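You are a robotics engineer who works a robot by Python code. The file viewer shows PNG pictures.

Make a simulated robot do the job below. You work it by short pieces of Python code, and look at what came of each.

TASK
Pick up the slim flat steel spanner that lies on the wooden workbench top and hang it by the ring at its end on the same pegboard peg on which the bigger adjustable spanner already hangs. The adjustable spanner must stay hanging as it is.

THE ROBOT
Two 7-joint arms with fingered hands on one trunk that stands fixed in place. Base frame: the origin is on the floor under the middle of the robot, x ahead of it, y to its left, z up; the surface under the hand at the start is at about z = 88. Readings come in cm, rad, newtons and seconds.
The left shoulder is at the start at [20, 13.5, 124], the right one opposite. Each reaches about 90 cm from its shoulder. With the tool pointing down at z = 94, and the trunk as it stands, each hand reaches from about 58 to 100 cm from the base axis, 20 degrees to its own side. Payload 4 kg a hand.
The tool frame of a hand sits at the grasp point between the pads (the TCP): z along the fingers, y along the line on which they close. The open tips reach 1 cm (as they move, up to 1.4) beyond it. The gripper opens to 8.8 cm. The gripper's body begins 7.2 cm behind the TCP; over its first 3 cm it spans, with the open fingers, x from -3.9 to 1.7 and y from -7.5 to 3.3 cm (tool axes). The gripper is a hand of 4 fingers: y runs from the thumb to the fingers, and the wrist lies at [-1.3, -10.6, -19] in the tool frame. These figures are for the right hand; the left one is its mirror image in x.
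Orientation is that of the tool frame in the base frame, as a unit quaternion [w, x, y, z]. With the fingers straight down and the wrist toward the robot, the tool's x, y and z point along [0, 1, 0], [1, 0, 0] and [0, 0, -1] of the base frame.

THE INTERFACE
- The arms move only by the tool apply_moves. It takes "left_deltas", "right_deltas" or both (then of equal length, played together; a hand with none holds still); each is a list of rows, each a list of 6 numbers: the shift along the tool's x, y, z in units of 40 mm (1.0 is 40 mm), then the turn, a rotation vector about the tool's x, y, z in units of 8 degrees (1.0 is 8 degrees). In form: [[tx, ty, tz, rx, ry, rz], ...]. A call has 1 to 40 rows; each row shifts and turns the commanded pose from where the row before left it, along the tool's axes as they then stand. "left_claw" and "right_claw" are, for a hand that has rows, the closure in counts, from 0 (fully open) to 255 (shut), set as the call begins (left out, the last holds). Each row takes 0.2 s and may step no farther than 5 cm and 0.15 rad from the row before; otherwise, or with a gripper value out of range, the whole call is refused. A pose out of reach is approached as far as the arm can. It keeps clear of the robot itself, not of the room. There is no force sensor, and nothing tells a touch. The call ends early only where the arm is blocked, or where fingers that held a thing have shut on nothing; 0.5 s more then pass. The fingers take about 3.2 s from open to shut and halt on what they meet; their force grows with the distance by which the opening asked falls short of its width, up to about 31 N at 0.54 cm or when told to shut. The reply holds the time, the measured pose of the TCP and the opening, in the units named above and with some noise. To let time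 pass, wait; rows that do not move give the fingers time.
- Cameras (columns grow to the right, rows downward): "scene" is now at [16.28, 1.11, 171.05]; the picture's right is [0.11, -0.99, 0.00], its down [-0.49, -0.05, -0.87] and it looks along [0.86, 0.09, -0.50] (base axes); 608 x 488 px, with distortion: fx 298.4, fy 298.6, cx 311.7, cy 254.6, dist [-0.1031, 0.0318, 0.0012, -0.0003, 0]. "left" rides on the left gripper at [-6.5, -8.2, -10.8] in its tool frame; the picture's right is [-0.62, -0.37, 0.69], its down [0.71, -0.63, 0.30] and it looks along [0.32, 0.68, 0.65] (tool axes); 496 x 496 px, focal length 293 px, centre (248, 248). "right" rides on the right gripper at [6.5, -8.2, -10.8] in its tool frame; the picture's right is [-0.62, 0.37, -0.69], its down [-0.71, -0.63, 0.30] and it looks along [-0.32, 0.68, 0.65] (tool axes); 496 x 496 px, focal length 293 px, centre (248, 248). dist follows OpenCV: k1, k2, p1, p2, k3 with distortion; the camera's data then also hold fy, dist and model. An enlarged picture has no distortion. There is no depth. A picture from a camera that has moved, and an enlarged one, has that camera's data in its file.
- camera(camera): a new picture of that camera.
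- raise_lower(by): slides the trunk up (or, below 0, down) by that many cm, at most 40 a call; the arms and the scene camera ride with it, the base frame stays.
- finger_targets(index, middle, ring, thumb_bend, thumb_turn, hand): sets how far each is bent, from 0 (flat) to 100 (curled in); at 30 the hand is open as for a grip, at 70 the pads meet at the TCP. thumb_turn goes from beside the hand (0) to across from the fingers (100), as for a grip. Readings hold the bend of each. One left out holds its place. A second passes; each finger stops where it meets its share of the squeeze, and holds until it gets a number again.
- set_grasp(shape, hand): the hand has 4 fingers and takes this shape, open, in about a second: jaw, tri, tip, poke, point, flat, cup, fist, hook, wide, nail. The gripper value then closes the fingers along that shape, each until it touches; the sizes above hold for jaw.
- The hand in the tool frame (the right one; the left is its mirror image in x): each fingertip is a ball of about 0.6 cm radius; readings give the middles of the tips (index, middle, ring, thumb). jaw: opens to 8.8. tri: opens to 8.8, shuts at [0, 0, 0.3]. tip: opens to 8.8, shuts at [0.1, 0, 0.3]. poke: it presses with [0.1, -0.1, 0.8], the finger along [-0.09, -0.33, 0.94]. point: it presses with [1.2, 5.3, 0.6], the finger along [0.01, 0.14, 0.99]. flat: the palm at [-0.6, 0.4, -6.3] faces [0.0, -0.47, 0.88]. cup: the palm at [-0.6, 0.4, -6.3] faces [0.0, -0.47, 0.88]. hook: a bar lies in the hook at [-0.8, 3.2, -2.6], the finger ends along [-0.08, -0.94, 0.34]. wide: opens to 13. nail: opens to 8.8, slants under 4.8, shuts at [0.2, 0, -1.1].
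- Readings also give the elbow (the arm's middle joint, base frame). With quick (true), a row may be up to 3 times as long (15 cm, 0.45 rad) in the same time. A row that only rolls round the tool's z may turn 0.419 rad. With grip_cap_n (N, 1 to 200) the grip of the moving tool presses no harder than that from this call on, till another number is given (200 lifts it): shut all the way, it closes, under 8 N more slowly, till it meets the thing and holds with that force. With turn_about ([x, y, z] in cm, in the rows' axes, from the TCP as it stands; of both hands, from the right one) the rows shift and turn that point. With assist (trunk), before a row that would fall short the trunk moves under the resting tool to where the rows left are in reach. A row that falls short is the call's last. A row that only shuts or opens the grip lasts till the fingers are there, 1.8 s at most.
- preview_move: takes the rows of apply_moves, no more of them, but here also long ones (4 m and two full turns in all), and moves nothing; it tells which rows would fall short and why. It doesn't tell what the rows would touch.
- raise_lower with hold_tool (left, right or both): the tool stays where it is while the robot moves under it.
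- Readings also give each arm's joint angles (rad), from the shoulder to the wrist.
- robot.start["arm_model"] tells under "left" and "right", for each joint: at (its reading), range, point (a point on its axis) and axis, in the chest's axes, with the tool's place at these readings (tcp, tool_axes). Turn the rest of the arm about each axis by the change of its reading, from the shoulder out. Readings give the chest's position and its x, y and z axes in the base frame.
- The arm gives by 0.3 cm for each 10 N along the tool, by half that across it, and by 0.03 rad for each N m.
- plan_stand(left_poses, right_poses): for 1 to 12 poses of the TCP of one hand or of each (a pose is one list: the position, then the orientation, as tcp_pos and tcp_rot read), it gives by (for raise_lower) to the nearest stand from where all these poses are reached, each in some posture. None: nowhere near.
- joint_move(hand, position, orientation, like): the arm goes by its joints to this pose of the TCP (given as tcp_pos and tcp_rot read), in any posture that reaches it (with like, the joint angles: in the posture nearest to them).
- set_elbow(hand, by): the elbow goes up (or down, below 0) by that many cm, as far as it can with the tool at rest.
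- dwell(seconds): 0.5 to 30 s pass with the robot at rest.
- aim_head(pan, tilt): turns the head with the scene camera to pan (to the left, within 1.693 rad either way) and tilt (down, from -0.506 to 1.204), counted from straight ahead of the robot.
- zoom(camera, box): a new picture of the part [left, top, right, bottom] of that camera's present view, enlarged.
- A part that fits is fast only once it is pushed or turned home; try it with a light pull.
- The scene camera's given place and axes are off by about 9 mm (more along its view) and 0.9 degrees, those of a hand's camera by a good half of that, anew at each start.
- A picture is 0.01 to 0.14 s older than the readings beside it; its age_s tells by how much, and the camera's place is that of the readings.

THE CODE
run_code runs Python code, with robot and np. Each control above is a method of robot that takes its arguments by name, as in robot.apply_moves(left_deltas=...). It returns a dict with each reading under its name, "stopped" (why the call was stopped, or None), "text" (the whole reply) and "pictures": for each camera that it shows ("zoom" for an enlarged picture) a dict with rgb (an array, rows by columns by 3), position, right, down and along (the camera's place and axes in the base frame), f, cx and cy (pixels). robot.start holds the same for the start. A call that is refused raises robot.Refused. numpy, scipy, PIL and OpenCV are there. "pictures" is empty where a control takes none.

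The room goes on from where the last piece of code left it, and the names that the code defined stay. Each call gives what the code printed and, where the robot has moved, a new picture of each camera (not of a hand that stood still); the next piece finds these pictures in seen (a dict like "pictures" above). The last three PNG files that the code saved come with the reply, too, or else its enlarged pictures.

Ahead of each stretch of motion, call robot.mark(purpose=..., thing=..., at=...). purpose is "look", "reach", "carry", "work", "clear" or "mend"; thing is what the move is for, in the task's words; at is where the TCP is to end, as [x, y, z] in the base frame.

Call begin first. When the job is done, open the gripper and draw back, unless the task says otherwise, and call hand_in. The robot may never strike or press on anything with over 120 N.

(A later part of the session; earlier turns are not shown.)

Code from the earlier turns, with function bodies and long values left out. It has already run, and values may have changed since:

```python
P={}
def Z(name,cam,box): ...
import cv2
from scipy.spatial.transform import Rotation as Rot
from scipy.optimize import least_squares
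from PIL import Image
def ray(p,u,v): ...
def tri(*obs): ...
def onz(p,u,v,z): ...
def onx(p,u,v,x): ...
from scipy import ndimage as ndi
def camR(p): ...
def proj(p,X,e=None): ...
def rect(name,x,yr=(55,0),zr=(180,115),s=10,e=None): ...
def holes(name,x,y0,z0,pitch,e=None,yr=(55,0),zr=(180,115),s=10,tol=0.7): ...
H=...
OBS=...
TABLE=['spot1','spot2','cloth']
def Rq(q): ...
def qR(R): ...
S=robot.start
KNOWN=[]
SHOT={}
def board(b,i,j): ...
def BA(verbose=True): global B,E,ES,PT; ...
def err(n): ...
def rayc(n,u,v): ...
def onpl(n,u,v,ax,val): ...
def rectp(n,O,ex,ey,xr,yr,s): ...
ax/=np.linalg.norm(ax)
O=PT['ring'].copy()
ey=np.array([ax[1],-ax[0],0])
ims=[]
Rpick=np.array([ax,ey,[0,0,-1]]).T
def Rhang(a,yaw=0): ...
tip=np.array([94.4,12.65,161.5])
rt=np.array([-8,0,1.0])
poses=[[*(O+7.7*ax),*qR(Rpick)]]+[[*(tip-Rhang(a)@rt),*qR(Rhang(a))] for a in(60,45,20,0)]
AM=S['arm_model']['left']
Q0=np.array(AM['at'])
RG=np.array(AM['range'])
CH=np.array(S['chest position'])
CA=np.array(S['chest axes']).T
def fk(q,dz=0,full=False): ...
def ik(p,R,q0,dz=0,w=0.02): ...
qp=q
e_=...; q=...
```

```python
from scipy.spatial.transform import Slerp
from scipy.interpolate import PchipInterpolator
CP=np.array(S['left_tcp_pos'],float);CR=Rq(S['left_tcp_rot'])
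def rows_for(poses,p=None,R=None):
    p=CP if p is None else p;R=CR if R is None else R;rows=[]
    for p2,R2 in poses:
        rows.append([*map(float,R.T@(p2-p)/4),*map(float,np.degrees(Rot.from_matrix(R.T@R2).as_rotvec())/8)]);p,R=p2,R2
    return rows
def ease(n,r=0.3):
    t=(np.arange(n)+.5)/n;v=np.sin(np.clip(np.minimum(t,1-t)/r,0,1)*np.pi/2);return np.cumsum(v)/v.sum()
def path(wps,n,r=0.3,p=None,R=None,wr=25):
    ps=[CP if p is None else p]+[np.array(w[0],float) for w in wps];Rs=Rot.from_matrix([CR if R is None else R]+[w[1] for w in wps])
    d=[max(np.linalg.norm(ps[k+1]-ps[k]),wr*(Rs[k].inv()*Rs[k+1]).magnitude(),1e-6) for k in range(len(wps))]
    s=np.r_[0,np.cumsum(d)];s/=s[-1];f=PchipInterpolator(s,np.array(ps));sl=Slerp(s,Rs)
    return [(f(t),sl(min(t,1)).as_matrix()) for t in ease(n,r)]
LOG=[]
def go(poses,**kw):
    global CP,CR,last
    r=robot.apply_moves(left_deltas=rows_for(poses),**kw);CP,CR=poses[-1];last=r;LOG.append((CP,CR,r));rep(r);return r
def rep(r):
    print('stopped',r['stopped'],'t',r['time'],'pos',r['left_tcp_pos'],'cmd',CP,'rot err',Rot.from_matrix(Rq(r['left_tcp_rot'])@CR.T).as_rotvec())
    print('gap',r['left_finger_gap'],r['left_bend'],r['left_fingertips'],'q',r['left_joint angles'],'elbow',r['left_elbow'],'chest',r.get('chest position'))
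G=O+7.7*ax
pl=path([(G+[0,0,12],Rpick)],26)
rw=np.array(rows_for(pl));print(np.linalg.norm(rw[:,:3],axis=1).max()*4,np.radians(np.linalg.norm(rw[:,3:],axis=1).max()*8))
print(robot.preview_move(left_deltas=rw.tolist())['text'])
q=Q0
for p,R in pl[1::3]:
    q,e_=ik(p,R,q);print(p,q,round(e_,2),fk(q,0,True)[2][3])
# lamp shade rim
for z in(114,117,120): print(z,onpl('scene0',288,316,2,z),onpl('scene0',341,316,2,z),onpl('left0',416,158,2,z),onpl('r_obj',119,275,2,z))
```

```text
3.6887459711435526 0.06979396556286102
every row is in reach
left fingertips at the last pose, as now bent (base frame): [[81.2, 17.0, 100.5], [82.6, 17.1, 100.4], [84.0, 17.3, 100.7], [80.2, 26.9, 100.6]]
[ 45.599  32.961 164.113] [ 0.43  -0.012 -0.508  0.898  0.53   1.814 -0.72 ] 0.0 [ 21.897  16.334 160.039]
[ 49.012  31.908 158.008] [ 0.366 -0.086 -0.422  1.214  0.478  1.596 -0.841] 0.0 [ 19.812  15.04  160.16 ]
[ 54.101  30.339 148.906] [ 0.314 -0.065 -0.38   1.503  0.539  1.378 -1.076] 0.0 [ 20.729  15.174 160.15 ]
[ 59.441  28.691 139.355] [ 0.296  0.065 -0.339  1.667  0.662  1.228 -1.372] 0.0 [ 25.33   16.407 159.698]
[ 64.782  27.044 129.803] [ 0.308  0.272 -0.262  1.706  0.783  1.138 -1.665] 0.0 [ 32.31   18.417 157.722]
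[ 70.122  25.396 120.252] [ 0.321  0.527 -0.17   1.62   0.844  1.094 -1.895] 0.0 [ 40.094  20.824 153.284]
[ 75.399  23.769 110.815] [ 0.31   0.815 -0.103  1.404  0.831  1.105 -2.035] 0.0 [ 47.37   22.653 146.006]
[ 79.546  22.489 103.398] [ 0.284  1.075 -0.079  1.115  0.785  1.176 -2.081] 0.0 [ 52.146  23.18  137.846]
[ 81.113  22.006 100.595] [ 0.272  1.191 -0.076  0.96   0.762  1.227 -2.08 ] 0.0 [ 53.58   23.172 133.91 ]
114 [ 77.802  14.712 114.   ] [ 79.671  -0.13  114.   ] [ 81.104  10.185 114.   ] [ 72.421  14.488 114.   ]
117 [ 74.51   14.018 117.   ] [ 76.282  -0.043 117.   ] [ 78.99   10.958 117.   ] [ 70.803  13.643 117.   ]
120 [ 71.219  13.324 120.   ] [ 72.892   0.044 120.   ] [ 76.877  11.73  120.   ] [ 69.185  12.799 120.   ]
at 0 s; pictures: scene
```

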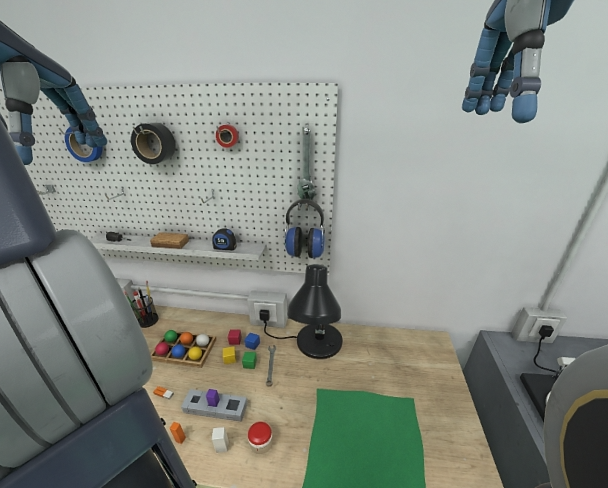

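```python
robot.mark(purpose='reach',thing='slim flat steel spanner',at=[float(G[0]),float(G[1]),89.0])
r=robot.set_grasp(shape='nail',hand='left');rep(r)
pl=path([(G+[0,0,10],Rpick)],26)
r=go(pl,left_claw=180)
print(r['text'])
```

```text
stopped None t 0.9 pos [44.85, 33.19, 165.41] cmd [ 44.89  33.18 165.38] rot err [0. 0. 0.]
gap 8.81 [31.0, 90.0, 92.0, 33.0, 97.0] [[-0.15, 4.97, 0.18], [0.66, -0.31, -3.48], [2.1, -0.71, -4.19], [-0.02, -4.97, 0.11]] q [0.461, 0.023, -0.543, 0.799, 0.572, 1.881, -0.696] elbow [22.92, 17.12, 159.77] chest [20.22, 0.06, 123.91]
stopped None t 7.2 pos [80.96, 22.01, 98.77] cmd [81.113 22.006 98.595] rot err [-0.004 -0.002 -0.002]
gap 2.53 [70.0, 93.0, 95.0, 50.0, 100.0] [[-0.14, 1.89, -1.04], [0.73, -0.29, -3.87], [2.1, -0.56, -4.52], [-0.09, -2.05, -1.1]] q [0.269, 1.215, -0.087, 0.967, 0.785, 1.208, -2.112] elbow [53.99, 23.11, 133.05] chest [20.13, 0.14, 124.02]
time: 7.2
left_tcp_pos: [80.96, 22.01, 98.77]
left_tcp_rot: [0.002, 0.997, 0.074, 0.001]
left_finger_gap: 2.53
left_shape: nail
left_bend: [70.0, 93.0, 95.0, 50.0, 100.0]
left_fingertips: [[-0.14, 1.89, -1.04], [0.73, -0.29, -3.87], [2.1, -0.56, -4.52], [-0.09, -2.05, -1.1]]
left_joint angles: [0.269, 1.215, -0.087, 0.967, 0.785, 1.208, -2.112]
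left_elbow: [53.99, 23.11, 133.05]
right_tcp_pos: [44.7, -11.24, 169.93]
right_tcp_rot: [0.0, 0.707, 0.707, 0.0]
right_finger_gap: 8.78
right_shape: jaw
right_bend: [30.0, 30.0, 30.0, 30.0, 97.0]
right_fingertips: [[0.4, 4.91, 0.23], [-0.93, 4.98, 0.31], [-2.3, 4.99, 0.02], [-0.02, -4.98, 0.09]]
right_joint angles: [0.049, -0.115, 0.075, 0.696, -0.01, 1.916, 0.024]
right_elbow: [19.71, -12.88, 160.3]
left joints allow a turn about the tool's z of: [0.524, -3.84]
trunk travel left (down, up): [-69.5, 7.5]
chest position: [20.13, 0.14, 124.02]
chest axes: [[1.0, 0.0, -0.0014], [0.0, 1.0, -0.0002], [0.0014, 0.0002, 1.0]]
head pan, tilt: [0.108, 0.517]
at 7 s; pictures: scene, left
```

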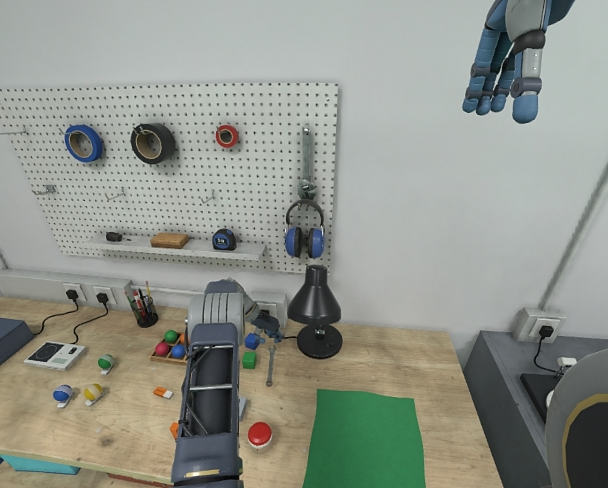

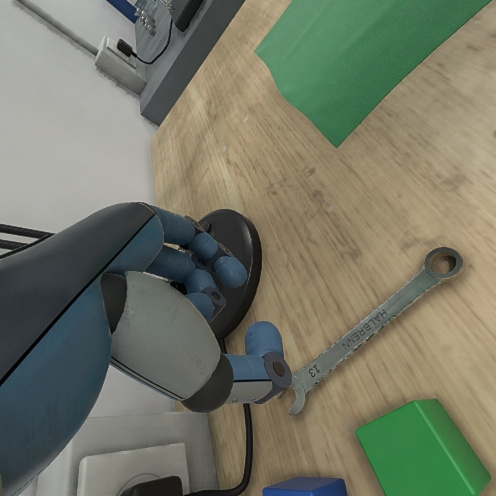

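```python
P['left1']=seen['left'];P['scene1']=seen['scene'];r1=last
Z('l1_sp','left',[275,235,475,435])
Z('l1_f','left',[190,240,310,360])
Z('s1_sp','scene',[235,320,305,392])
for n in('left1','l1_sp','l1_f'):
    p=P[n];Rt=Rq(r1['left_tcp_rot']);print(p['position'],Rt.T@(p['position']-np.array(r1['left_tcp_pos'])),(Rt.T@camR(p)).T.ravel())
for k in('ring','13','jawL','jawR'): print(k,proj('l1_sp',PT[k],E['l']))
print(proj('left1',[PT['cloth'],PT['greenNR']],E['l']))
X=np.array(r1['left_tcp_pos'])+np.array(r1['left_fingertips'])@Rq(r1['left_tcp_rot']).T
print(proj('l1_f',X,E['l']),proj('l1_f',X),proj('s1_sp',X,E['s']))
```

```text
[ 73.29  29.06 109.68] [ -6.527  -8.06  -10.955] [-0.62  -0.368  0.693  0.714 -0.63   0.304  0.325  0.683  0.654]
[ 73.29  29.06 109.68] [ -6.527  -8.06  -10.955] [-0.62  -0.368  0.693  0.714 -0.63   0.304  0.325  0.683  0.654]
[ 73.29  29.06 109.68] [ -6.527  -8.06  -10.955] [-0.62  -0.368  0.693  0.714 -0.63   0.304  0.325  0.683  0.654]
ring [[410.219  71.355]]
13 [[ 92.974 344.054]]
jawL [[ 29.759 450.938]]
jawR [[  0.833 408.577]]
[[334.983 150.323]
 [410.369 405.412]]
[[ 188.563  177.883]
 [   3.799  327.208]
 [-120.997  426.574]
 [ 308.339  453.502]] [[ 180.193  135.749]
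 [  -1.43   272.919]
 [-124.295  370.976]
 [ 299.332  397.039]] [[337.738 140.991]
 [290.597  86.498]
 [286.798  56.344]
 [256.619 141.029]]
at 7 s; pictures: 027_zoom.png, 028_zoom.png, 029_zoom.png
```

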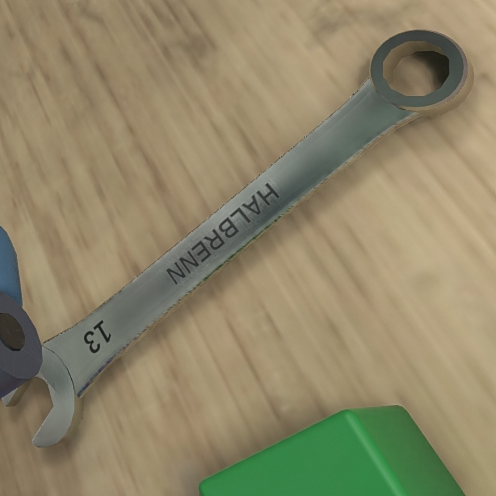

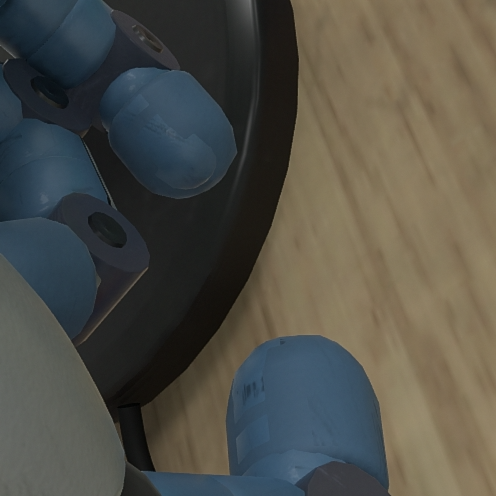

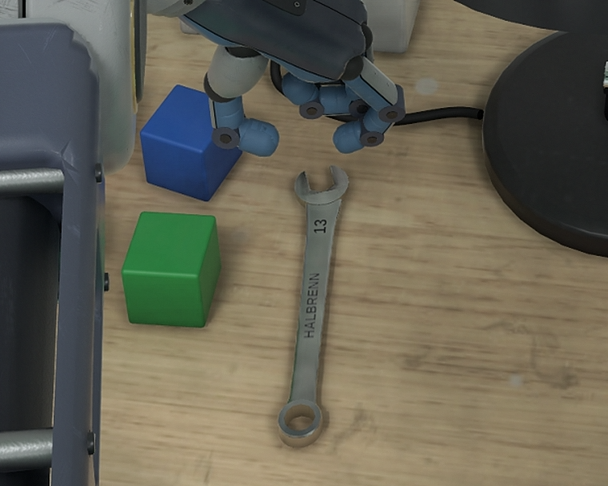

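```python
OBS['ring']+=[('l1_sp',417,68.5),('s1_sp',300,416)]
OBS['13']+=[('l1_sp',97,337),('s1_sp',320.5,226.5)]
OBS['jawL']+=[('l1_sp',34,442),('s1_sp',303,172)]
OBS['cloth']+=[('left1',336,148.5)]
OBS['greenNR']+=[('l1_sp',346,411),('s1_sp',203,271)]
OBS['greenFR']=[('s_sp',180,152),('l_sp',91,256),('l1_sp',200,483),('s1_sp',215,214)]
for n in('left1','l1_sp','l1_f'): SHOT[n]='L1'
for n in('s1_sp','scene1'): SHOT[n]='S1'
KNOWN[:]=[('l1_f',X[0],186,147,8),('l1_f',X[3],298,398,10),('s1_sp',X[0],348,139,2.5),('s1_sp',X[3],265,140,2.5)]
XR=np.array(S['right_tcp_pos'])+np.array(S['right_fingertips'])@Rq(S['right_tcp_rot']).T
XL=np.array(S['left_tcp_pos'])+np.array(S['left_fingertips'])@Rq(S['left_tcp_rot']).T
KNOWN+=[('s_rh',XR[0],104,320,8),('s_rh',XR[1],174,329,8),('s_rh',XR[2],253,309,8),('s_rh',XR[3],393,350,12),('s_lh',XL[0],508,287,10),('s_lh',XL[1],463,290,10),('s_lh',XL[2],410,274,10),
 ('l_fing',XL[0],352,168,8),('l_fing',XL[1],298,236,8),('l_fing',XL[2],228,290,8)]
BA()
for n,X_,u,v,sg in KNOWN: print(n,proj(n,X_,err(n))[0]-[u,v])
for uv in((215,138),(210,100),(205,80)): print('thumb outer',onpl('s1_sp',*uv,0,80.3))
```

```text
cost 61.8508270099009 1128
s [-0.007 -0.004 -0.015 -0.55   0.707 -1.008] [0.001 0.002 0.001 0.159 0.097 0.08 ]
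l [-0.003 -0.01  -0.008  0.082 -0.181  0.056] [0.002 0.001 0.002 0.05  0.068 0.078]
r [ 0.002 -0.007  0.001 -0.21   0.093 -0.592] [0.002 0.002 0.002 0.156 0.139 0.144]
board [102.595  13.057 161.608   0.      2.538  88.018] [0.137 0.108 0.062 0.003 0.005 0.177]
shot L1 [-0.     0.    -0.     0.006  0.006 -0.007]
shot S1 [-0.    -0.    -0.    -0.004  0.002 -0.003]
ring [73.457 21.167 88.892] [0.066 0.049 0.114] [0.6, 1.5, 1.0, 0.5, 0.9]
13 [85.213 22.977 88.622] [0.102 0.067 0.149] [0.2, 1.2, 0.8, 0.6, 1.5]
jawL [88.762 24.801 88.672] [0.126 0.074 0.164] [0.7, 0.9, 1.9, 0.6, 1.4]
jawR [89.572 23.334 88.463] [0.256 0.096 0.356] [0.8, 0.7]
p2tip [ 94.288  43.544 141.456] [0.308 0.156 0.168] [2.6, 1.7]
p2bend [ 95.276  43.551 139.648] [0.315 0.158 0.177] [2.5, 1.7]
p2root [102.061  43.524 139.321] [0.359 0.17  0.183] [0.3, 0.2]
worm [100.245  13.077 144.237] [0.191 0.108 0.104] [1.7, 1.1, 2.3]
hpL [ 93.125  14.152 141.567] [0.22  0.094 0.128] [0.3, 0.2]
hpR [ 93.306  11.925 141.48 ] [0.164 0.092 0.104] [0.9, 1.8, 1.2]
redtip [ 94.448  35.972 161.713] [0.475 0.189 0.115] [0.2, 0.2]
white [85.89  48.721 90.848] [0.422 0.251 0.58 ] [0.2, 0.2]
yellow [79.692 48.726 90.834] [0.36  0.234 0.544] [0.1, 0.1]
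spot1 [65.691 15.664 88.029] [0.118 0.084 0.195] [0.5, 0.4]
spot2 [73.577 61.596 88.011] [0.199 0.152 0.199] [0.4, 0.3]
sortFR [65.951 25.942 90.853] [0.205 0.096 0.42 ] [1.0, 1.1]
sortFL [65.554 43.871 91.428] [0.236 0.169 0.456] [0.8, 0.9]
greenNR [78.603 27.431 91.882] [0.097 0.054 0.185] [1.2, 1.3, 0.5, 4.8]
lampTop [ 75.549   6.98  132.344] [0.246 0.093 0.283] [1.4, 0.5, 0.2]
cloth [73.807  5.862 88.016] [0.089 0.088 0.161] [0.5, 0.8, 0.6, 0.7]
greenFR [82.149 27.639 92.178] [0.13  0.059 0.205] [1.4, 0.9, 0.2, 0.9]
l1_f [-2.373 -1.777]
l1_f [ 1.509 13.352]
s1_sp [-2.096 -1.038]
s1_sp [-0.035 -2.286]
s_rh [7.211 3.011]
s_rh [ 2.267 -0.594]
s_rh [-2.089  4.702]
s_rh [-2.317 -4.882]
s_lh [-2.794  6.233]
s_lh [-0.466  2.987]
s_lh [3.264 5.916]
l_fing [-1.204  6.618]
l_fing [ 0.449 -0.596]
l_fing [1.459 0.577]
thumb outer [80.3   26.458 99.789]
thumb outer [ 80.3    26.487 102.333]
thumb outer [ 80.3    26.619 103.629]
at 7 s; pictures: none, as the robot has not moved
```

```python
ax=PT['13']-PT['ring'];ax[2]=0;ax/=np.linalg.norm(ax);ey=np.array([ax[1],-ax[0],0])
Rpick=np.array([ax,ey,[0,0,-1]]).T
G=PT['ring']+7.75*ax+0.15*ax+0.04*ey
off=np.array(last['left_tcp_pos'])-CP
print(G,off)
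T=np.array([G[0],G[1],89.0])-off
robot.mark(purpose='reach',thing='slim flat steel spanner',at=[float(G[0]),float(G[1]),87.5])
r=go(path([(T,Rpick)],8,r=.45))
```

```text
[81.271 22.33  88.892] [-0.153  0.004  0.175]
stopped None t 9.0 pos [81.26, 22.34, 88.89] cmd [81.425 22.326 88.825] rot err [-0.004 -0.002 -0.005]
gap 2.53 [70.0, 93.0, 95.0, 50.0, 100.0] [[-0.14, 1.89, -1.04], [0.73, -0.29, -3.87], [2.1, -0.56, -4.52], [-0.09, -2.05, -1.1]] q [0.29, 1.457, -0.058, 0.768, 0.775, 1.166, -2.131] elbow [54.63, 23.91, 124.38] chest [20.14, 0.14, 124.02]
at 9 s; pictures: scene, left
```

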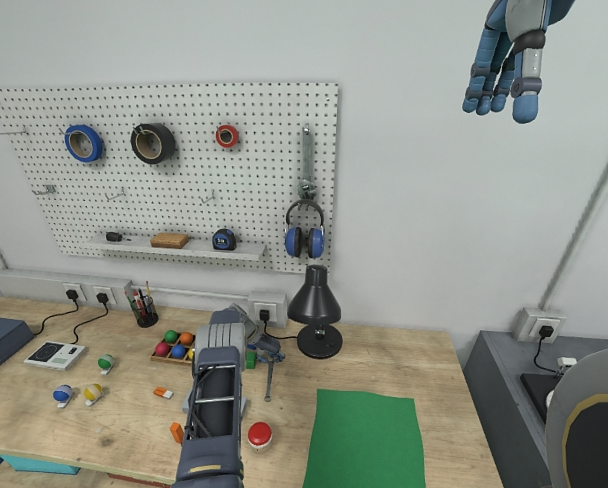

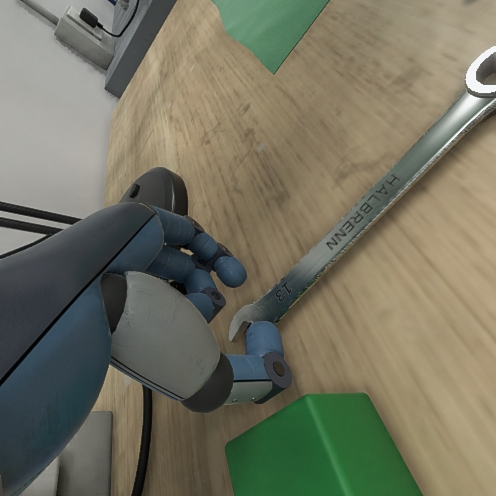

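```python
P['left2']=seen['left'];P['scene2']=seen['scene'];r2=last
Z('l2_sp','left',[196,40,496,340])
Z('l2_f','left',[210,235,330,355])
Z('s2_sp','scene',[235,335,305,407])
for k in('ring','13','jawL','jawR'): print(k,proj('l2_sp',PT[k],E['l']),proj('s2_sp',PT[k],E['s']))
print(proj('left2',[PT['cloth'],PT['greenNR'],PT['greenFR']],E['l']))
```

```text
ring [[307.837 235.304]] [[301.012 315.434]]
13 [[ 36.099 518.539]] [[321.209 126.298]]
jawL [[-19.424 616.523]] [[304.051  72.551]]
jawR [[-32.026 581.099]] [[333.221  66.774]]
[[273.49   72.435]
 [304.367 390.371]
 [220.523 439.77 ]]
at 9 s; pictures: 032_zoom.png, 033_zoom.png, 034_zoom.png
```

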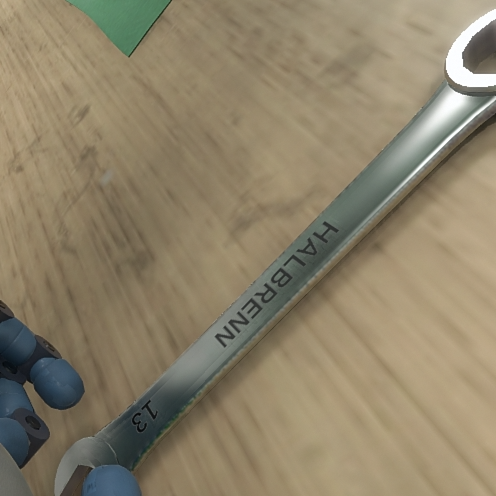

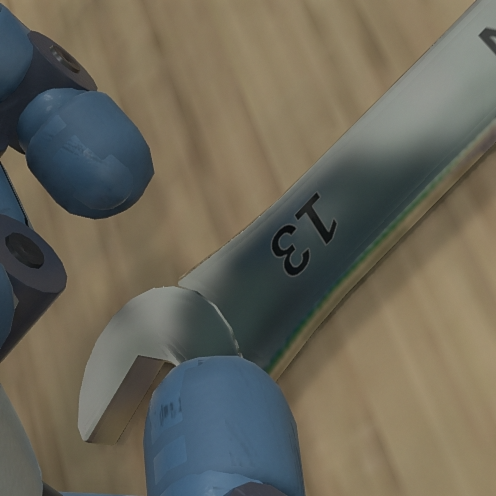

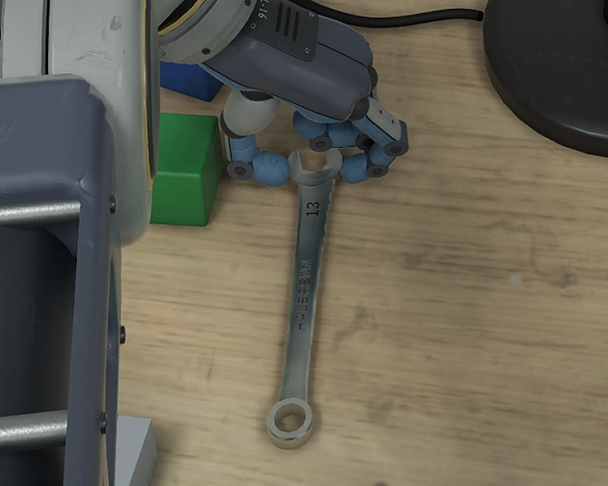

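```python
def tric(*obs):
    A=np.zeros((3,3));b=np.zeros(3);rs=[rayc(*o) for o in obs]
    for o,d in rs:
        M=np.eye(3)-np.outer(d,d);A+=M;b+=M@o
    X=np.linalg.solve(A,b)
    return X,np.array([np.linalg.norm(np.cross(X-o,d)) for o,d in rs])
print('13',tric(('l2_f',305,235),('s2_sp',313,209)))
print('ring',tric(('l2_sp',492,50),('s2_sp',290,416)))
print('jawR',tric(('l2_f',84,441),('s2_sp',326,150)))
print('H',tric(('l2_sp',323,236),('s2_sp',301,327)))
print('N',tric(('l2_sp',228,335),('s2_sp',307,263)))
print('old H,N',tric(('l1_sp',268,194),('s1_sp',309,334)),tric(('l1_sp',178,274),('s1_sp',315,276)))
print(onpl('s2_sp',290,416,2,88.9),onpl('s2_sp',313,209,2,88.6),onpl('l2_sp',492,50,2,88.9),onpl('l2_f',305,235,2,88.6))
Z('s2b','scene',[245,350,295,406])
Z('l2b','left',[416,35,496,115])
Z('r2b','right',[0,140,80,220])
```

```text
13 (array([80.024, 22.195, 88.388]), array([0.023, 0.023]))
ring (array([68.343, 20.375, 88.75 ]), array([0.065, 0.065]))
jawR (array([84.399, 22.543, 88.037]), array([0.179, 0.179]))
H (array([73.198, 21.123, 88.393]), array([0.014, 0.014]))
N (array([76.64 , 21.718, 88.478]), array([0.082, 0.082]))
old H,N (array([78.355, 21.929, 88.67 ]), array([0.053, 0.053])) (array([81.903, 22.525, 88.606]), array([0.009, 0.009]))
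[68.193 20.382 88.9  ] [79.886 22.141 88.6  ] [68.449 20.439 88.9  ] [79.878 22.341 88.6  ]
at 9 s; pictures: 035_zoom.png, 036_zoom.png, 037_zoom.png
```

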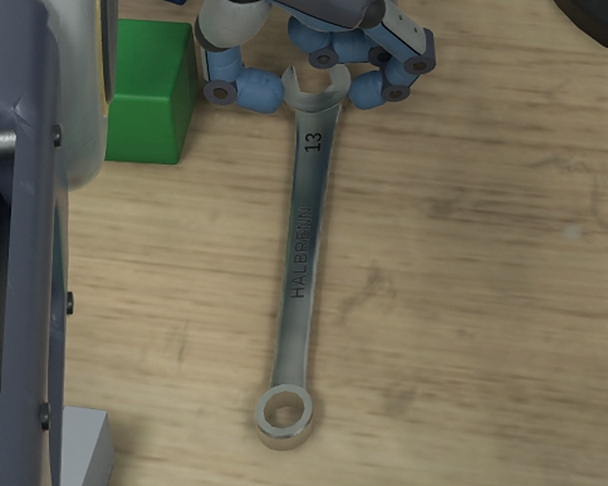

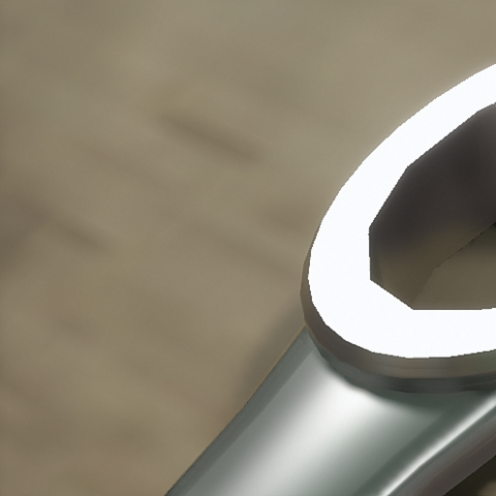

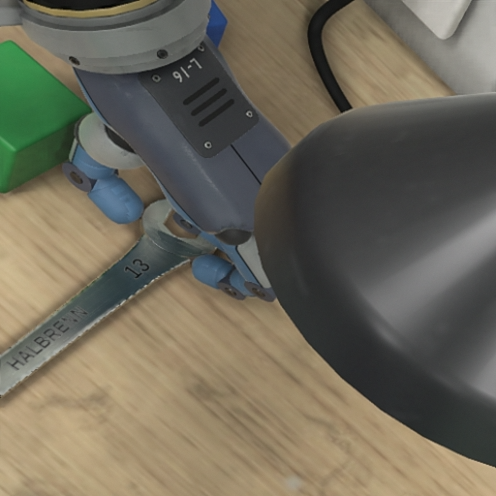

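```python
OBS['13b']=[('l2_f',305,235),('s2_sp',313,209),('r2b',137,268)]
OBS['Hb']=[('l2_sp',323,236),('s2_sp',301,327)]
OBS['ringb']=[('l2_sp',492,50),('s2_sp',290,416)]
OBS['cloth']+=[('l2_sp',129,55)]
OBS['spot3']=[('l2_sp',107,178),('s2_sp',516,279),('s_sp',488,321),('r2b',294,484)]
TABLE.append('spot3')
for n in('left2','l2_sp','l2_f','l2b'): SHOT[n]='L2'
for n in('s2_sp','scene2','s2b'): SHOT[n]='S2'
SHOT['r2b']='R2'
BA(False);print(E,B,ES)
for k in('ringb','Hb','13b','spot3','cloth','ring','13'): print(k,PT[k],[np.round(np.linalg.norm(proj(n,PT[k],err(n))[0]-[u,v]),1).item() for n,u,v in OBS[k]])
print('purple',tric(('s_obj',304,258),('l_obj',260,307)))
ax2=PT['13b']-PT['ringb'];ax2[2]=0;ax2/=np.linalg.norm(ax2);print(ax,ax2)
G=PT['13b']-(11.9-7.75)*ax2+0.15*ax+0.04*ey;print(G)
assert np.linalg.norm(G[:2]-[76.08,21.53])<0.3
off=np.array(last['left_tcp_pos'])-CP
robot.mark(purpose='reach',thing='slim flat steel spanner',at=[float(G[0]),float(G[1]),87.4])
T=np.array([G[0],G[1],87.9])-off
r=go(path([(T+1.2*ax+[0,0,.8],Rpick),(T,Rpick)],7,r=.45))
```

```text
{'s': array([-0.007, -0.004, -0.015, -0.528,  0.706, -1.015]), 'l': array([-0.003, -0.01 , -0.008,  0.083, -0.172,  0.051]), 'r': array([ 0.002, -0.007,  0.001, -0.201,  0.107, -0.592])} [102.612  13.044 161.607   0.      2.539  87.874] {'L1': array([-0.   ,  0.   , -0.   ,  0.005,  0.005, -0.003]), 'L2': array([ 0.   ,  0.   ,  0.   ,  0.001,  0.002, -0.008]), 'R2': array([ 0.   ,  0.   ,  0.   ,  0.001, -0.001,  0.001]), 'S1': array([-0.   , -0.001, -0.   , -0.005,  0.002, -0.003]), 'S2': array([ 0.   ,  0.   , -0.   ,  0.002, -0.   ,  0.002])}
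ringb [68.364 20.325 88.733] [0.4, 1.9]
Hb [73.206 21.105 88.367] [0.0, 0.0]
13b [80.015 22.204 88.367] [0.2, 1.3, 0.5]
spot3 [77.637 11.163 87.808] [0.4, 0.5, 0.6, 0.7]
cloth [73.819  5.832 87.921] [0.4, 0.5, 0.9, 0.9, 0.2]
ring [73.464 21.161 88.866] [0.6, 1.4, 0.8, 0.4, 0.9]
13 [85.234 22.971 88.59 ] [0.1, 1.3, 0.8, 0.7, 1.5]
purple (array([62.907, 34.821, 95.431]), array([0.002, 0.002]))
[0.988 0.152 0.   ] [0.987 0.159 0.   ]
[76.072 21.527 88.367]
stopped None t 10.9 pos [76.14, 21.49, 88.06] cmd [76.237 21.512 87.835] rot err [-0.004 -0.002 -0.005]
gap 2.53 [70.0, 93.0, 95.0, 50.0, 100.0] [[-0.14, 1.89, -1.04], [0.73, -0.29, -3.87], [2.1, -0.56, -4.52], [-0.09, -2.05, -1.1]] q [0.297, 1.307, -0.049, 1.164, 0.855, 0.997, -2.337] elbow [54.25, 24.17, 130.03] chest [20.22, -0.03, 123.93]
at 11 s; pictures: scene, left
```

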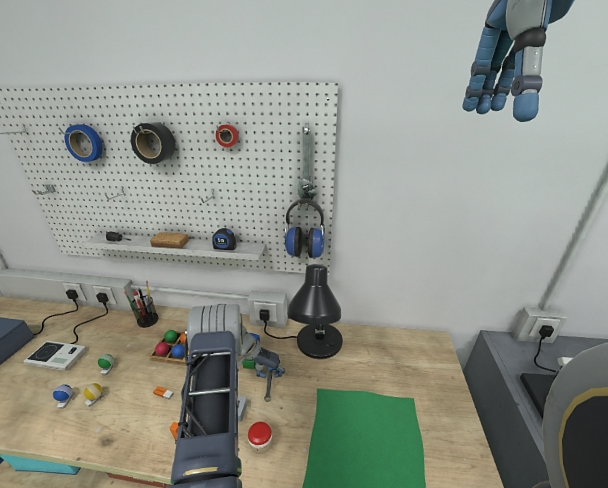

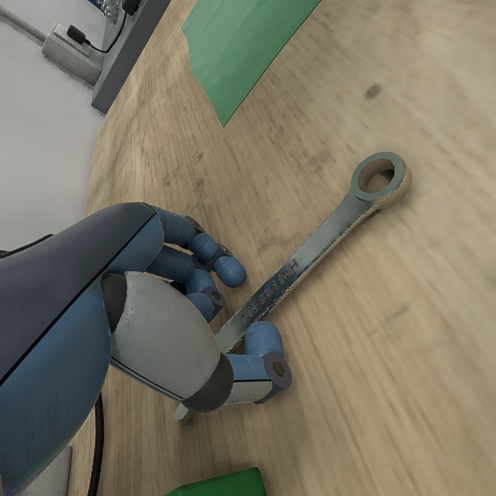

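```python
P['left3']=seen['left'];r3=last
Z('l3_f','left',[200,235,320,355])
Z('l3_r','left',[330,130,430,230])
Z('s3','scene',[245,355,295,405])
print(proj('l3_r',PT['ringb'],E['l']),proj('l3_f',PT['Hb'],E['l']),proj('left3',[PT['cloth'],PT['spot1']],E['l']))
```

```text
[[202.091 239.766]] [[389.694 128.673]] [[224.585 126.602]
 [373.68   90.9  ]]
at 11 s; pictures: 040_zoom.png, 041_zoom.png, 042_zoom.png
```

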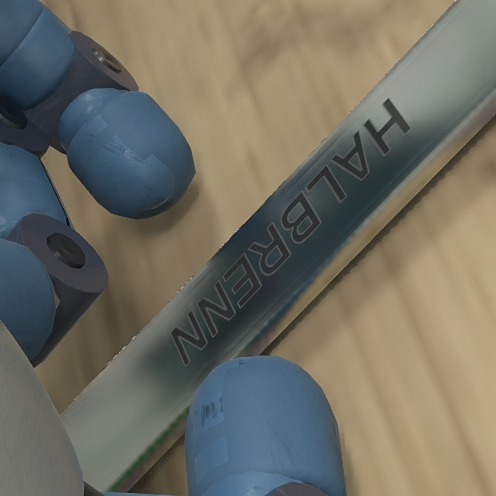

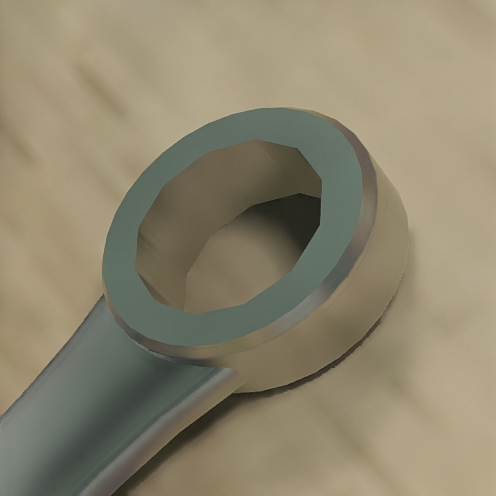

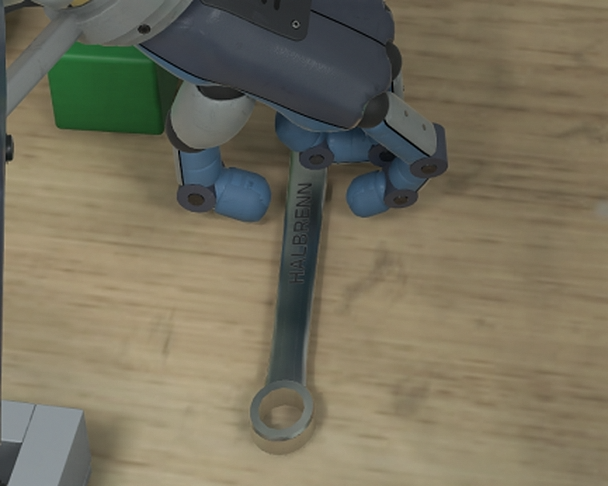

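```python
r=go([(CP+[0,0,-.42],Rpick),(CP+[0,0,-.72],Rpick)])
Z('l4_f','left',[200,235,320,355])
r=go([(CP,Rpick)],left_claw=255,grip_cap_n=6)
print(r['text'][:400])
Z('l5_f','left',[200,235,320,355]);Z('s5','scene',[245,355,295,405])
```

```text
stopped None t 11.6 pos [76.03, 21.38, 87.39] cmd [76.237 21.512 87.115] rot err [-0.004 -0.002 -0.005]
gap 2.62 [70.0, 93.0, 95.0, 50.0, 100.0] [[-0.24, 1.9, -1.15], [0.73, -0.29, -3.87], [2.1, -0.56, -4.52], [-0.14, -1.98, -1.19]] q [0.298, 1.319, -0.047, 1.154, 0.855, 0.995, -2.339] elbow [54.5, 24.12, 129.5] chest [20.19, -0.03, 123.95]
stopped None t 13.7 pos [76.13, 21.44, 87.44] cmd [76.237 21.512 87.115] rot err [-0.002 -0.004 -0.005]
gap 0.81 [75.0, 96.0, 97.0, 50.0, 100.0] [[-0.42, 0.59, -1.11], [0.65, -0.26, -4.35], [2.13, -0.53, -4.87], [-0.2, -1.53, -1.26]] q [0.298, 1.321, -0.047, 1.148, 0.853, 0.997, -2.335] elbow [54.5, 24.12, 129.5] chest [20.2, -0.03, 123.94]
time: 13.7
left_tcp_pos: [76.13, 21.44, 87.44]
left_tcp_rot: [0.001, 0.997, 0.074, 0.002]
left_finger_gap: 0.81
left_shape: nail
left_bend: [75.0, 96.0, 97.0, 50.0, 100.0]
left_fingertips: [[-0.42, 0.59, -1.11], [0.65, -0.26, -4.35], [2.13, -0.53, -4.87], [-0.2, -1.53, -1.26]]
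left_joint angles: [0.298, 1.321, -0.047, 1.148, 0.853, 0.997, -2.335]
left_elbow: [54.5, 24.12, 129.5]
right_tcp_pos: [44
at 14 s; pictures: scene, left, 044_zoom.png, 046_zoom.png, 047_zoom.png
```

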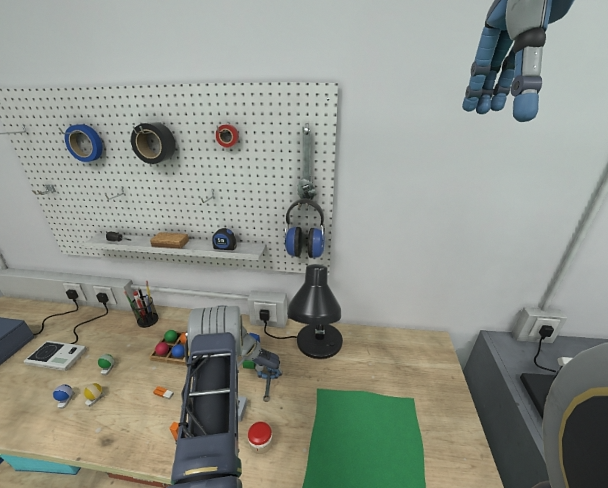

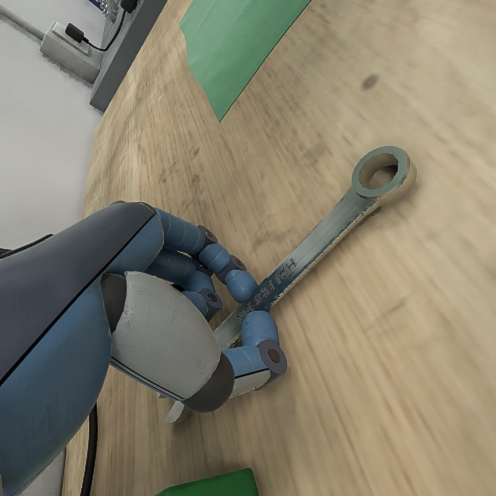

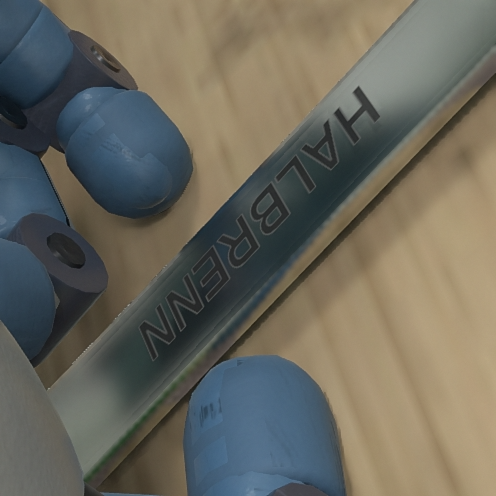

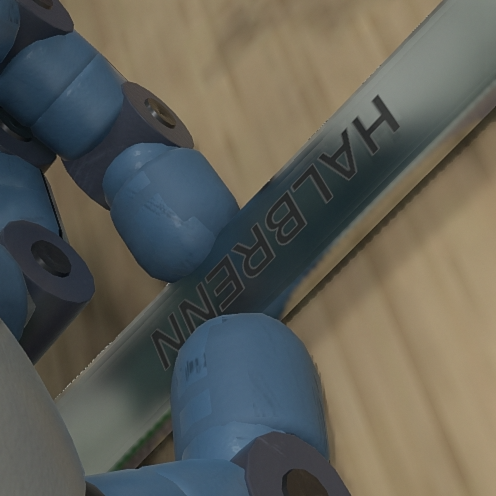

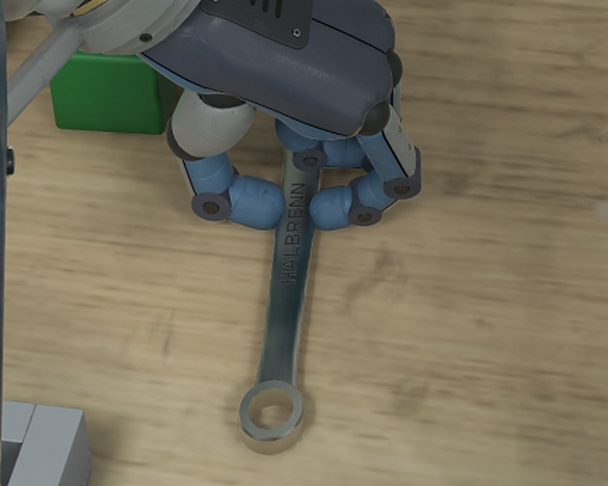

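```python
robot.mark(purpose='carry',thing='slim flat steel spanner',at=[float(CP[0]),float(CP[1]),float(CP[2]+3.2)])
p0=CP.copy()
r=go([(p0+[0,0,h],Rpick) for h in(.4,1.1,1.9,2.7,3.2)])
Z('l6_f','left',[200,235,320,355]);Z('s6','scene',[245,348,295,398])
```

```text
stopped None t 15.2 pos [76.11, 21.41, 90.27] cmd [76.237 21.512 90.315] rot err [-0.004 -0.002 -0.005]
gap 0.78 [76.0, 99.0, 100.0, 50.0, 100.0] [[-0.38, 0.49, -1.12], [0.64, -0.16, -4.84], [2.1, -0.45, -5.29], [-0.09, -1.64, -1.16]] q [0.298, 1.25, -0.045, 1.201, 0.841, 1.009, -2.32] elbow [53.83, 23.85, 131.99] chest [20.22, -0.03, 123.93]
at 15 s; pictures: scene, left, 050_zoom.png, 051_zoom.png
```

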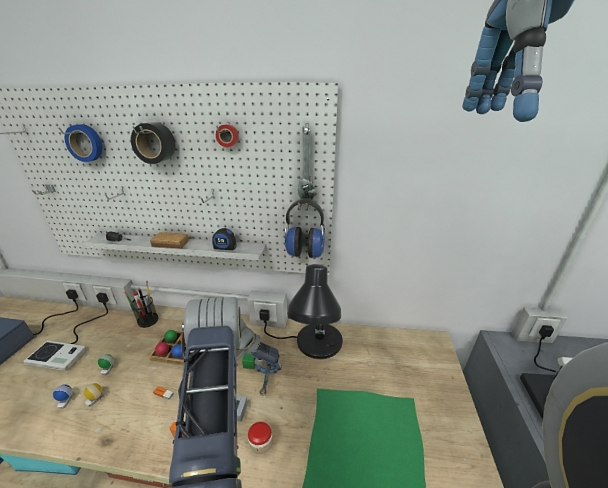

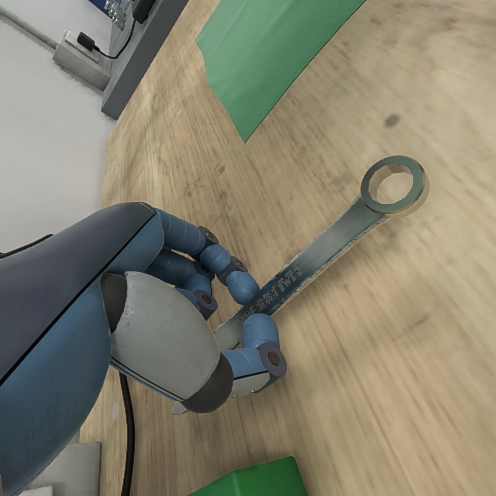

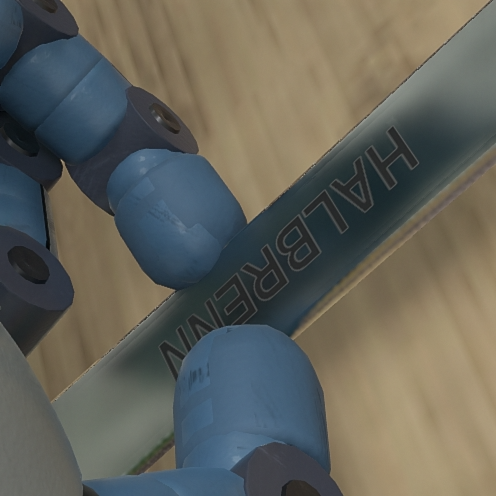

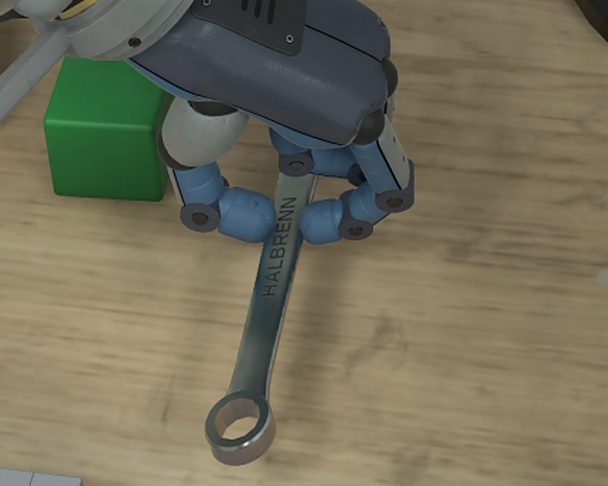

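```python
import time
P['left6']=seen['left'];r6=last
Z('l6_r','left',[345,135,445,235])
time.sleep(1.5)
Z('l6_r2','left',[345,135,445,235])
Z('l6_j','left',[140,370,220,450])
print(np.abs(P['l6_r']['rgb'].astype(float)-P['l6_r2']['rgb']).mean())
```

```text
7.701161713059313
at 15 s; pictures: 053_zoom.png, 054_zoom.png, 055_zoom.png
```

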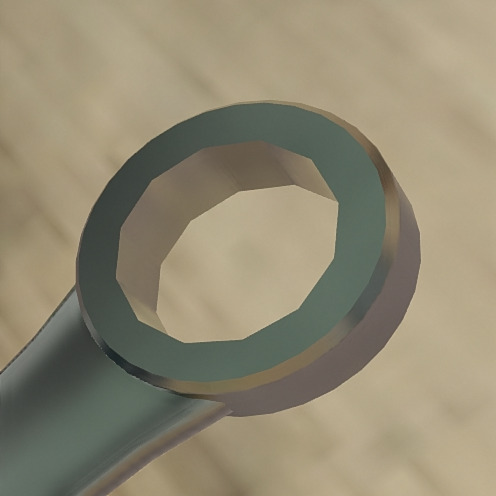

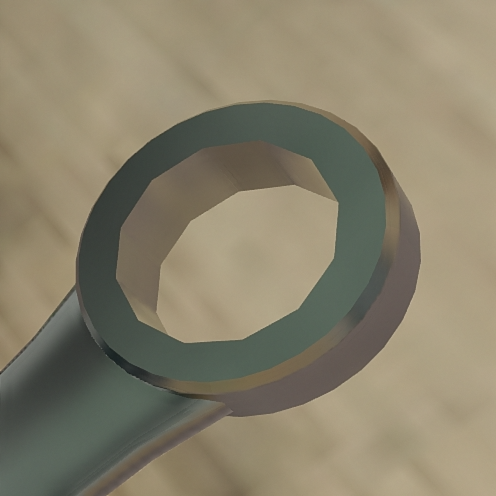

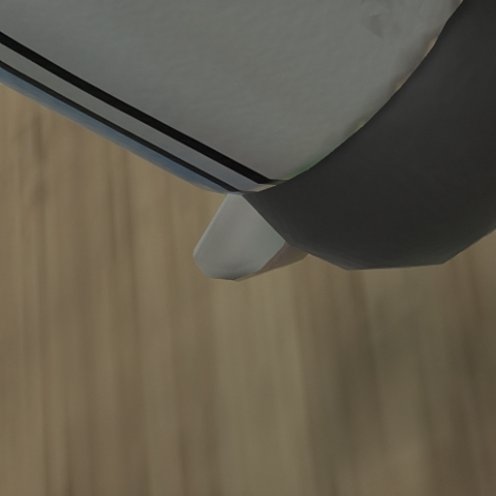

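```python
def toolpose(n):
    # tool pose that belongs to a left-camera picture (nominal mount)
    p=P[n];R=camR(p)@RC0.T;return np.array(p['position'])-R@TC0,R
RC0=Rot.from_matrix([Rq(r_['left_tcp_rot']).T@camR(P[n]) for n,r_ in(('left0',S),('left1',r1),('left2',r2),('left3',r3),('left6',r6))]).mean().as_matrix()
tc=np.array([Rq(r_['left_tcp_rot']).T@(P[n]['position']-np.array(r_['left_tcp_pos'])) for n,r_ in(('left0',S),('left1',r1),('left2',r2),('left3',r3),('left6',r6))]);print(tc);TC0=tc.mean(0)
top3=np.array([(254,139),(298,149),(322,179),(320,223),(292,268),(246,301),(197,313),(157,301),(136,268),(139,225),(165,183),(208,152)],float)
bot3={1:(301,194),0:(258,205),11:(215,233),10:(189,272)}
W=np.array([onpl('l3_r',u,v,2,88.78) for u,v in top3]);c=W.mean(0);print(c,np.linalg.norm(W-c,axis=1),np.degrees(np.arctan2((W-c)@ey,(W-c)@ax)))
for k in range(12): print(k,[proj('l3_r',W[k]-[0,0,t],err('l3_r'))[0] for t in(.8,.9)])
for uv in((386,101),(409,131),(184,365),(172,331)): 
    w=onpl('l3_f',*uv,2,88.5)-c;print(uv,w@ax,w@ey)
```

```text
[[ -6.62   -8.2   -10.93 ]
 [ -6.527  -8.06  -10.955]
 [ -6.389  -8.1   -10.884]
 [ -6.597  -8.131 -10.875]
 [ -6.627  -8.267 -10.936]]
[68.167 20.401 88.78 ] [0.748 0.741 0.745 0.744 0.744 0.748 0.759 0.758 0.753 0.761 0.763 0.751] [ 148.186  179.664 -150.89  -121.308  -91.51   -61.334  -32.056   -2.491   28.842   59.826   89.686  119.678]
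0 [array([292.962, 187.509]), array([297.605, 193.278])]
1 [array([336.046, 198.319]), array([340.574, 204.176])]
2 [array([359.711, 227.931]), array([364.194, 233.736])]
3 [array([358.132, 270.385]), array([362.663, 276.004])]
4 [array([331.224, 313.178]), array([335.886, 318.536])]
5 [array([286.621, 344.008]), array([291.453, 349.113])]
6 [array([238.812, 354.527]), array([243.792, 359.462])]
7 [array([199.492, 342.042]), array([204.559, 346.925])]
8 [array([178.54 , 309.614]), array([183.618, 314.57 ])]
9 [array([181.045, 268.005]), array([186.065, 273.129])]
10 [array([206.157, 227.907]), array([211.071, 233.257])]
11 [array([248.039, 198.928]), array([252.816, 204.515])]
(386, 101) 4.890527007145849 0.2748298263345246
(409, 131) 4.872764487009814 -0.2401549908769869
(184, 365) 8.885029882430636 -0.28463157965857494
(172, 331) 8.848502629948376 0.20142450235393278
at 15 s; pictures: none, as the robot has not moved
```

```python
TH=0.95
def V(k,b=0): a=np.radians(150+30*k);return np.array([.75*np.cos(a),.75*np.sin(a),TH*b])
KP={'H1':np.array([4.88,.26,.28]),'H2':np.array([4.88,-.25,.28]),'N1':np.array([8.87,-.25,.28]),'N2':np.array([8.87,.25,.28])}
def inhand(obs):
    def res(x):
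        Rs=Rot.from_rotvec(x[3:]).as_matrix();r=[]
        for n,X,uv,sg in obs:
            p,R=toolpose(n);r.append((proj(n,p+R@(x[:3]+Rs@X),E['l'])[0]-uv)/sg)
        return np.concatenate(r)
    s=least_squares(res,[-7.9,-.5,-1.3,0,0,0]);Rs=Rot.from_rotvec(s.x[3:]).as_matrix()
    mid=s.x[:3]+Rs@[0,0,TH/2]
    print('ring mid (tool)',mid,'rotvec deg',np.degrees(s.x[3:]),'axis',Rs[:,2],'rms',np.sqrt(np.mean(s.fun**2)),'shank at pinch',mid+Rs@[7.7,0,0])
    return mid,Rs
def ringobs(n,top,bot={}): 
    top=dict(enumerate(top)) if not isinstance(top,dict) else top
    return [(n,V(k),np.array(uv,float),1.5) for k,uv in top.items()]+[(n,V(k,1),np.array(uv,float),1.5) for k,uv in bot.items()]
inhand(ringobs('l3_r',top3,{0:(301,194),11:(258,205),10:(215,233),9:(189,272)})+[('l3_f',KP[k],np.array(uv),2) for k,uv in dict(H1=(386,101),H2=(409,131),N1=(184,365),N2=(172,331)).items()])
top6=[(258,140),(312,159),(338,202),(334,258),(299,310),(243,340),(184,343),(137,320),(116,278),(120,226),(152,180),(204,149)]
o6=ringobs('l6_r',top6,{0:(294,184),11:(243,191),10:(191,221),9:(161,265),8:(157,313)})
inhand(o6)
RM,RS=inhand(o6+[('l6_f',KP[k],np.array(uv),2) for k,uv in dict(H1=(391,129),H2=(416,166),N2=(162,344)).items()])
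p,R=toolpose('l6_r');print(proj('s6',p+R@(RM-RS[:,2]*TH/2),E['s']))
```

```text
ring mid (tool) [-8.028 -0.121 -0.308] rotvec deg [-0.282 -0.336 -0.432] axis [-0.006  0.005  1.   ] rms 0.9399074619247682 shank at pinch [-0.328 -0.179 -0.263]
ring mid (tool) [-8.011 -1.252 -0.952] rotvec deg [-10.538  -2.929   4.161] axis [-0.057  0.181  0.982] rms 0.6655271912781662 shank at pinch [-0.341 -0.661 -0.613]
ring mid (tool) [-8.016 -1.216 -0.905] rotvec deg [-10.678  -2.62    4.679] axis [-0.053  0.183  0.982] rms 0.8649494073258027 shank at pinch [-0.349 -0.559 -0.613]
[[234.776 422.74 ]]
at 15 s; pictures: none, as the robot has not moved
```

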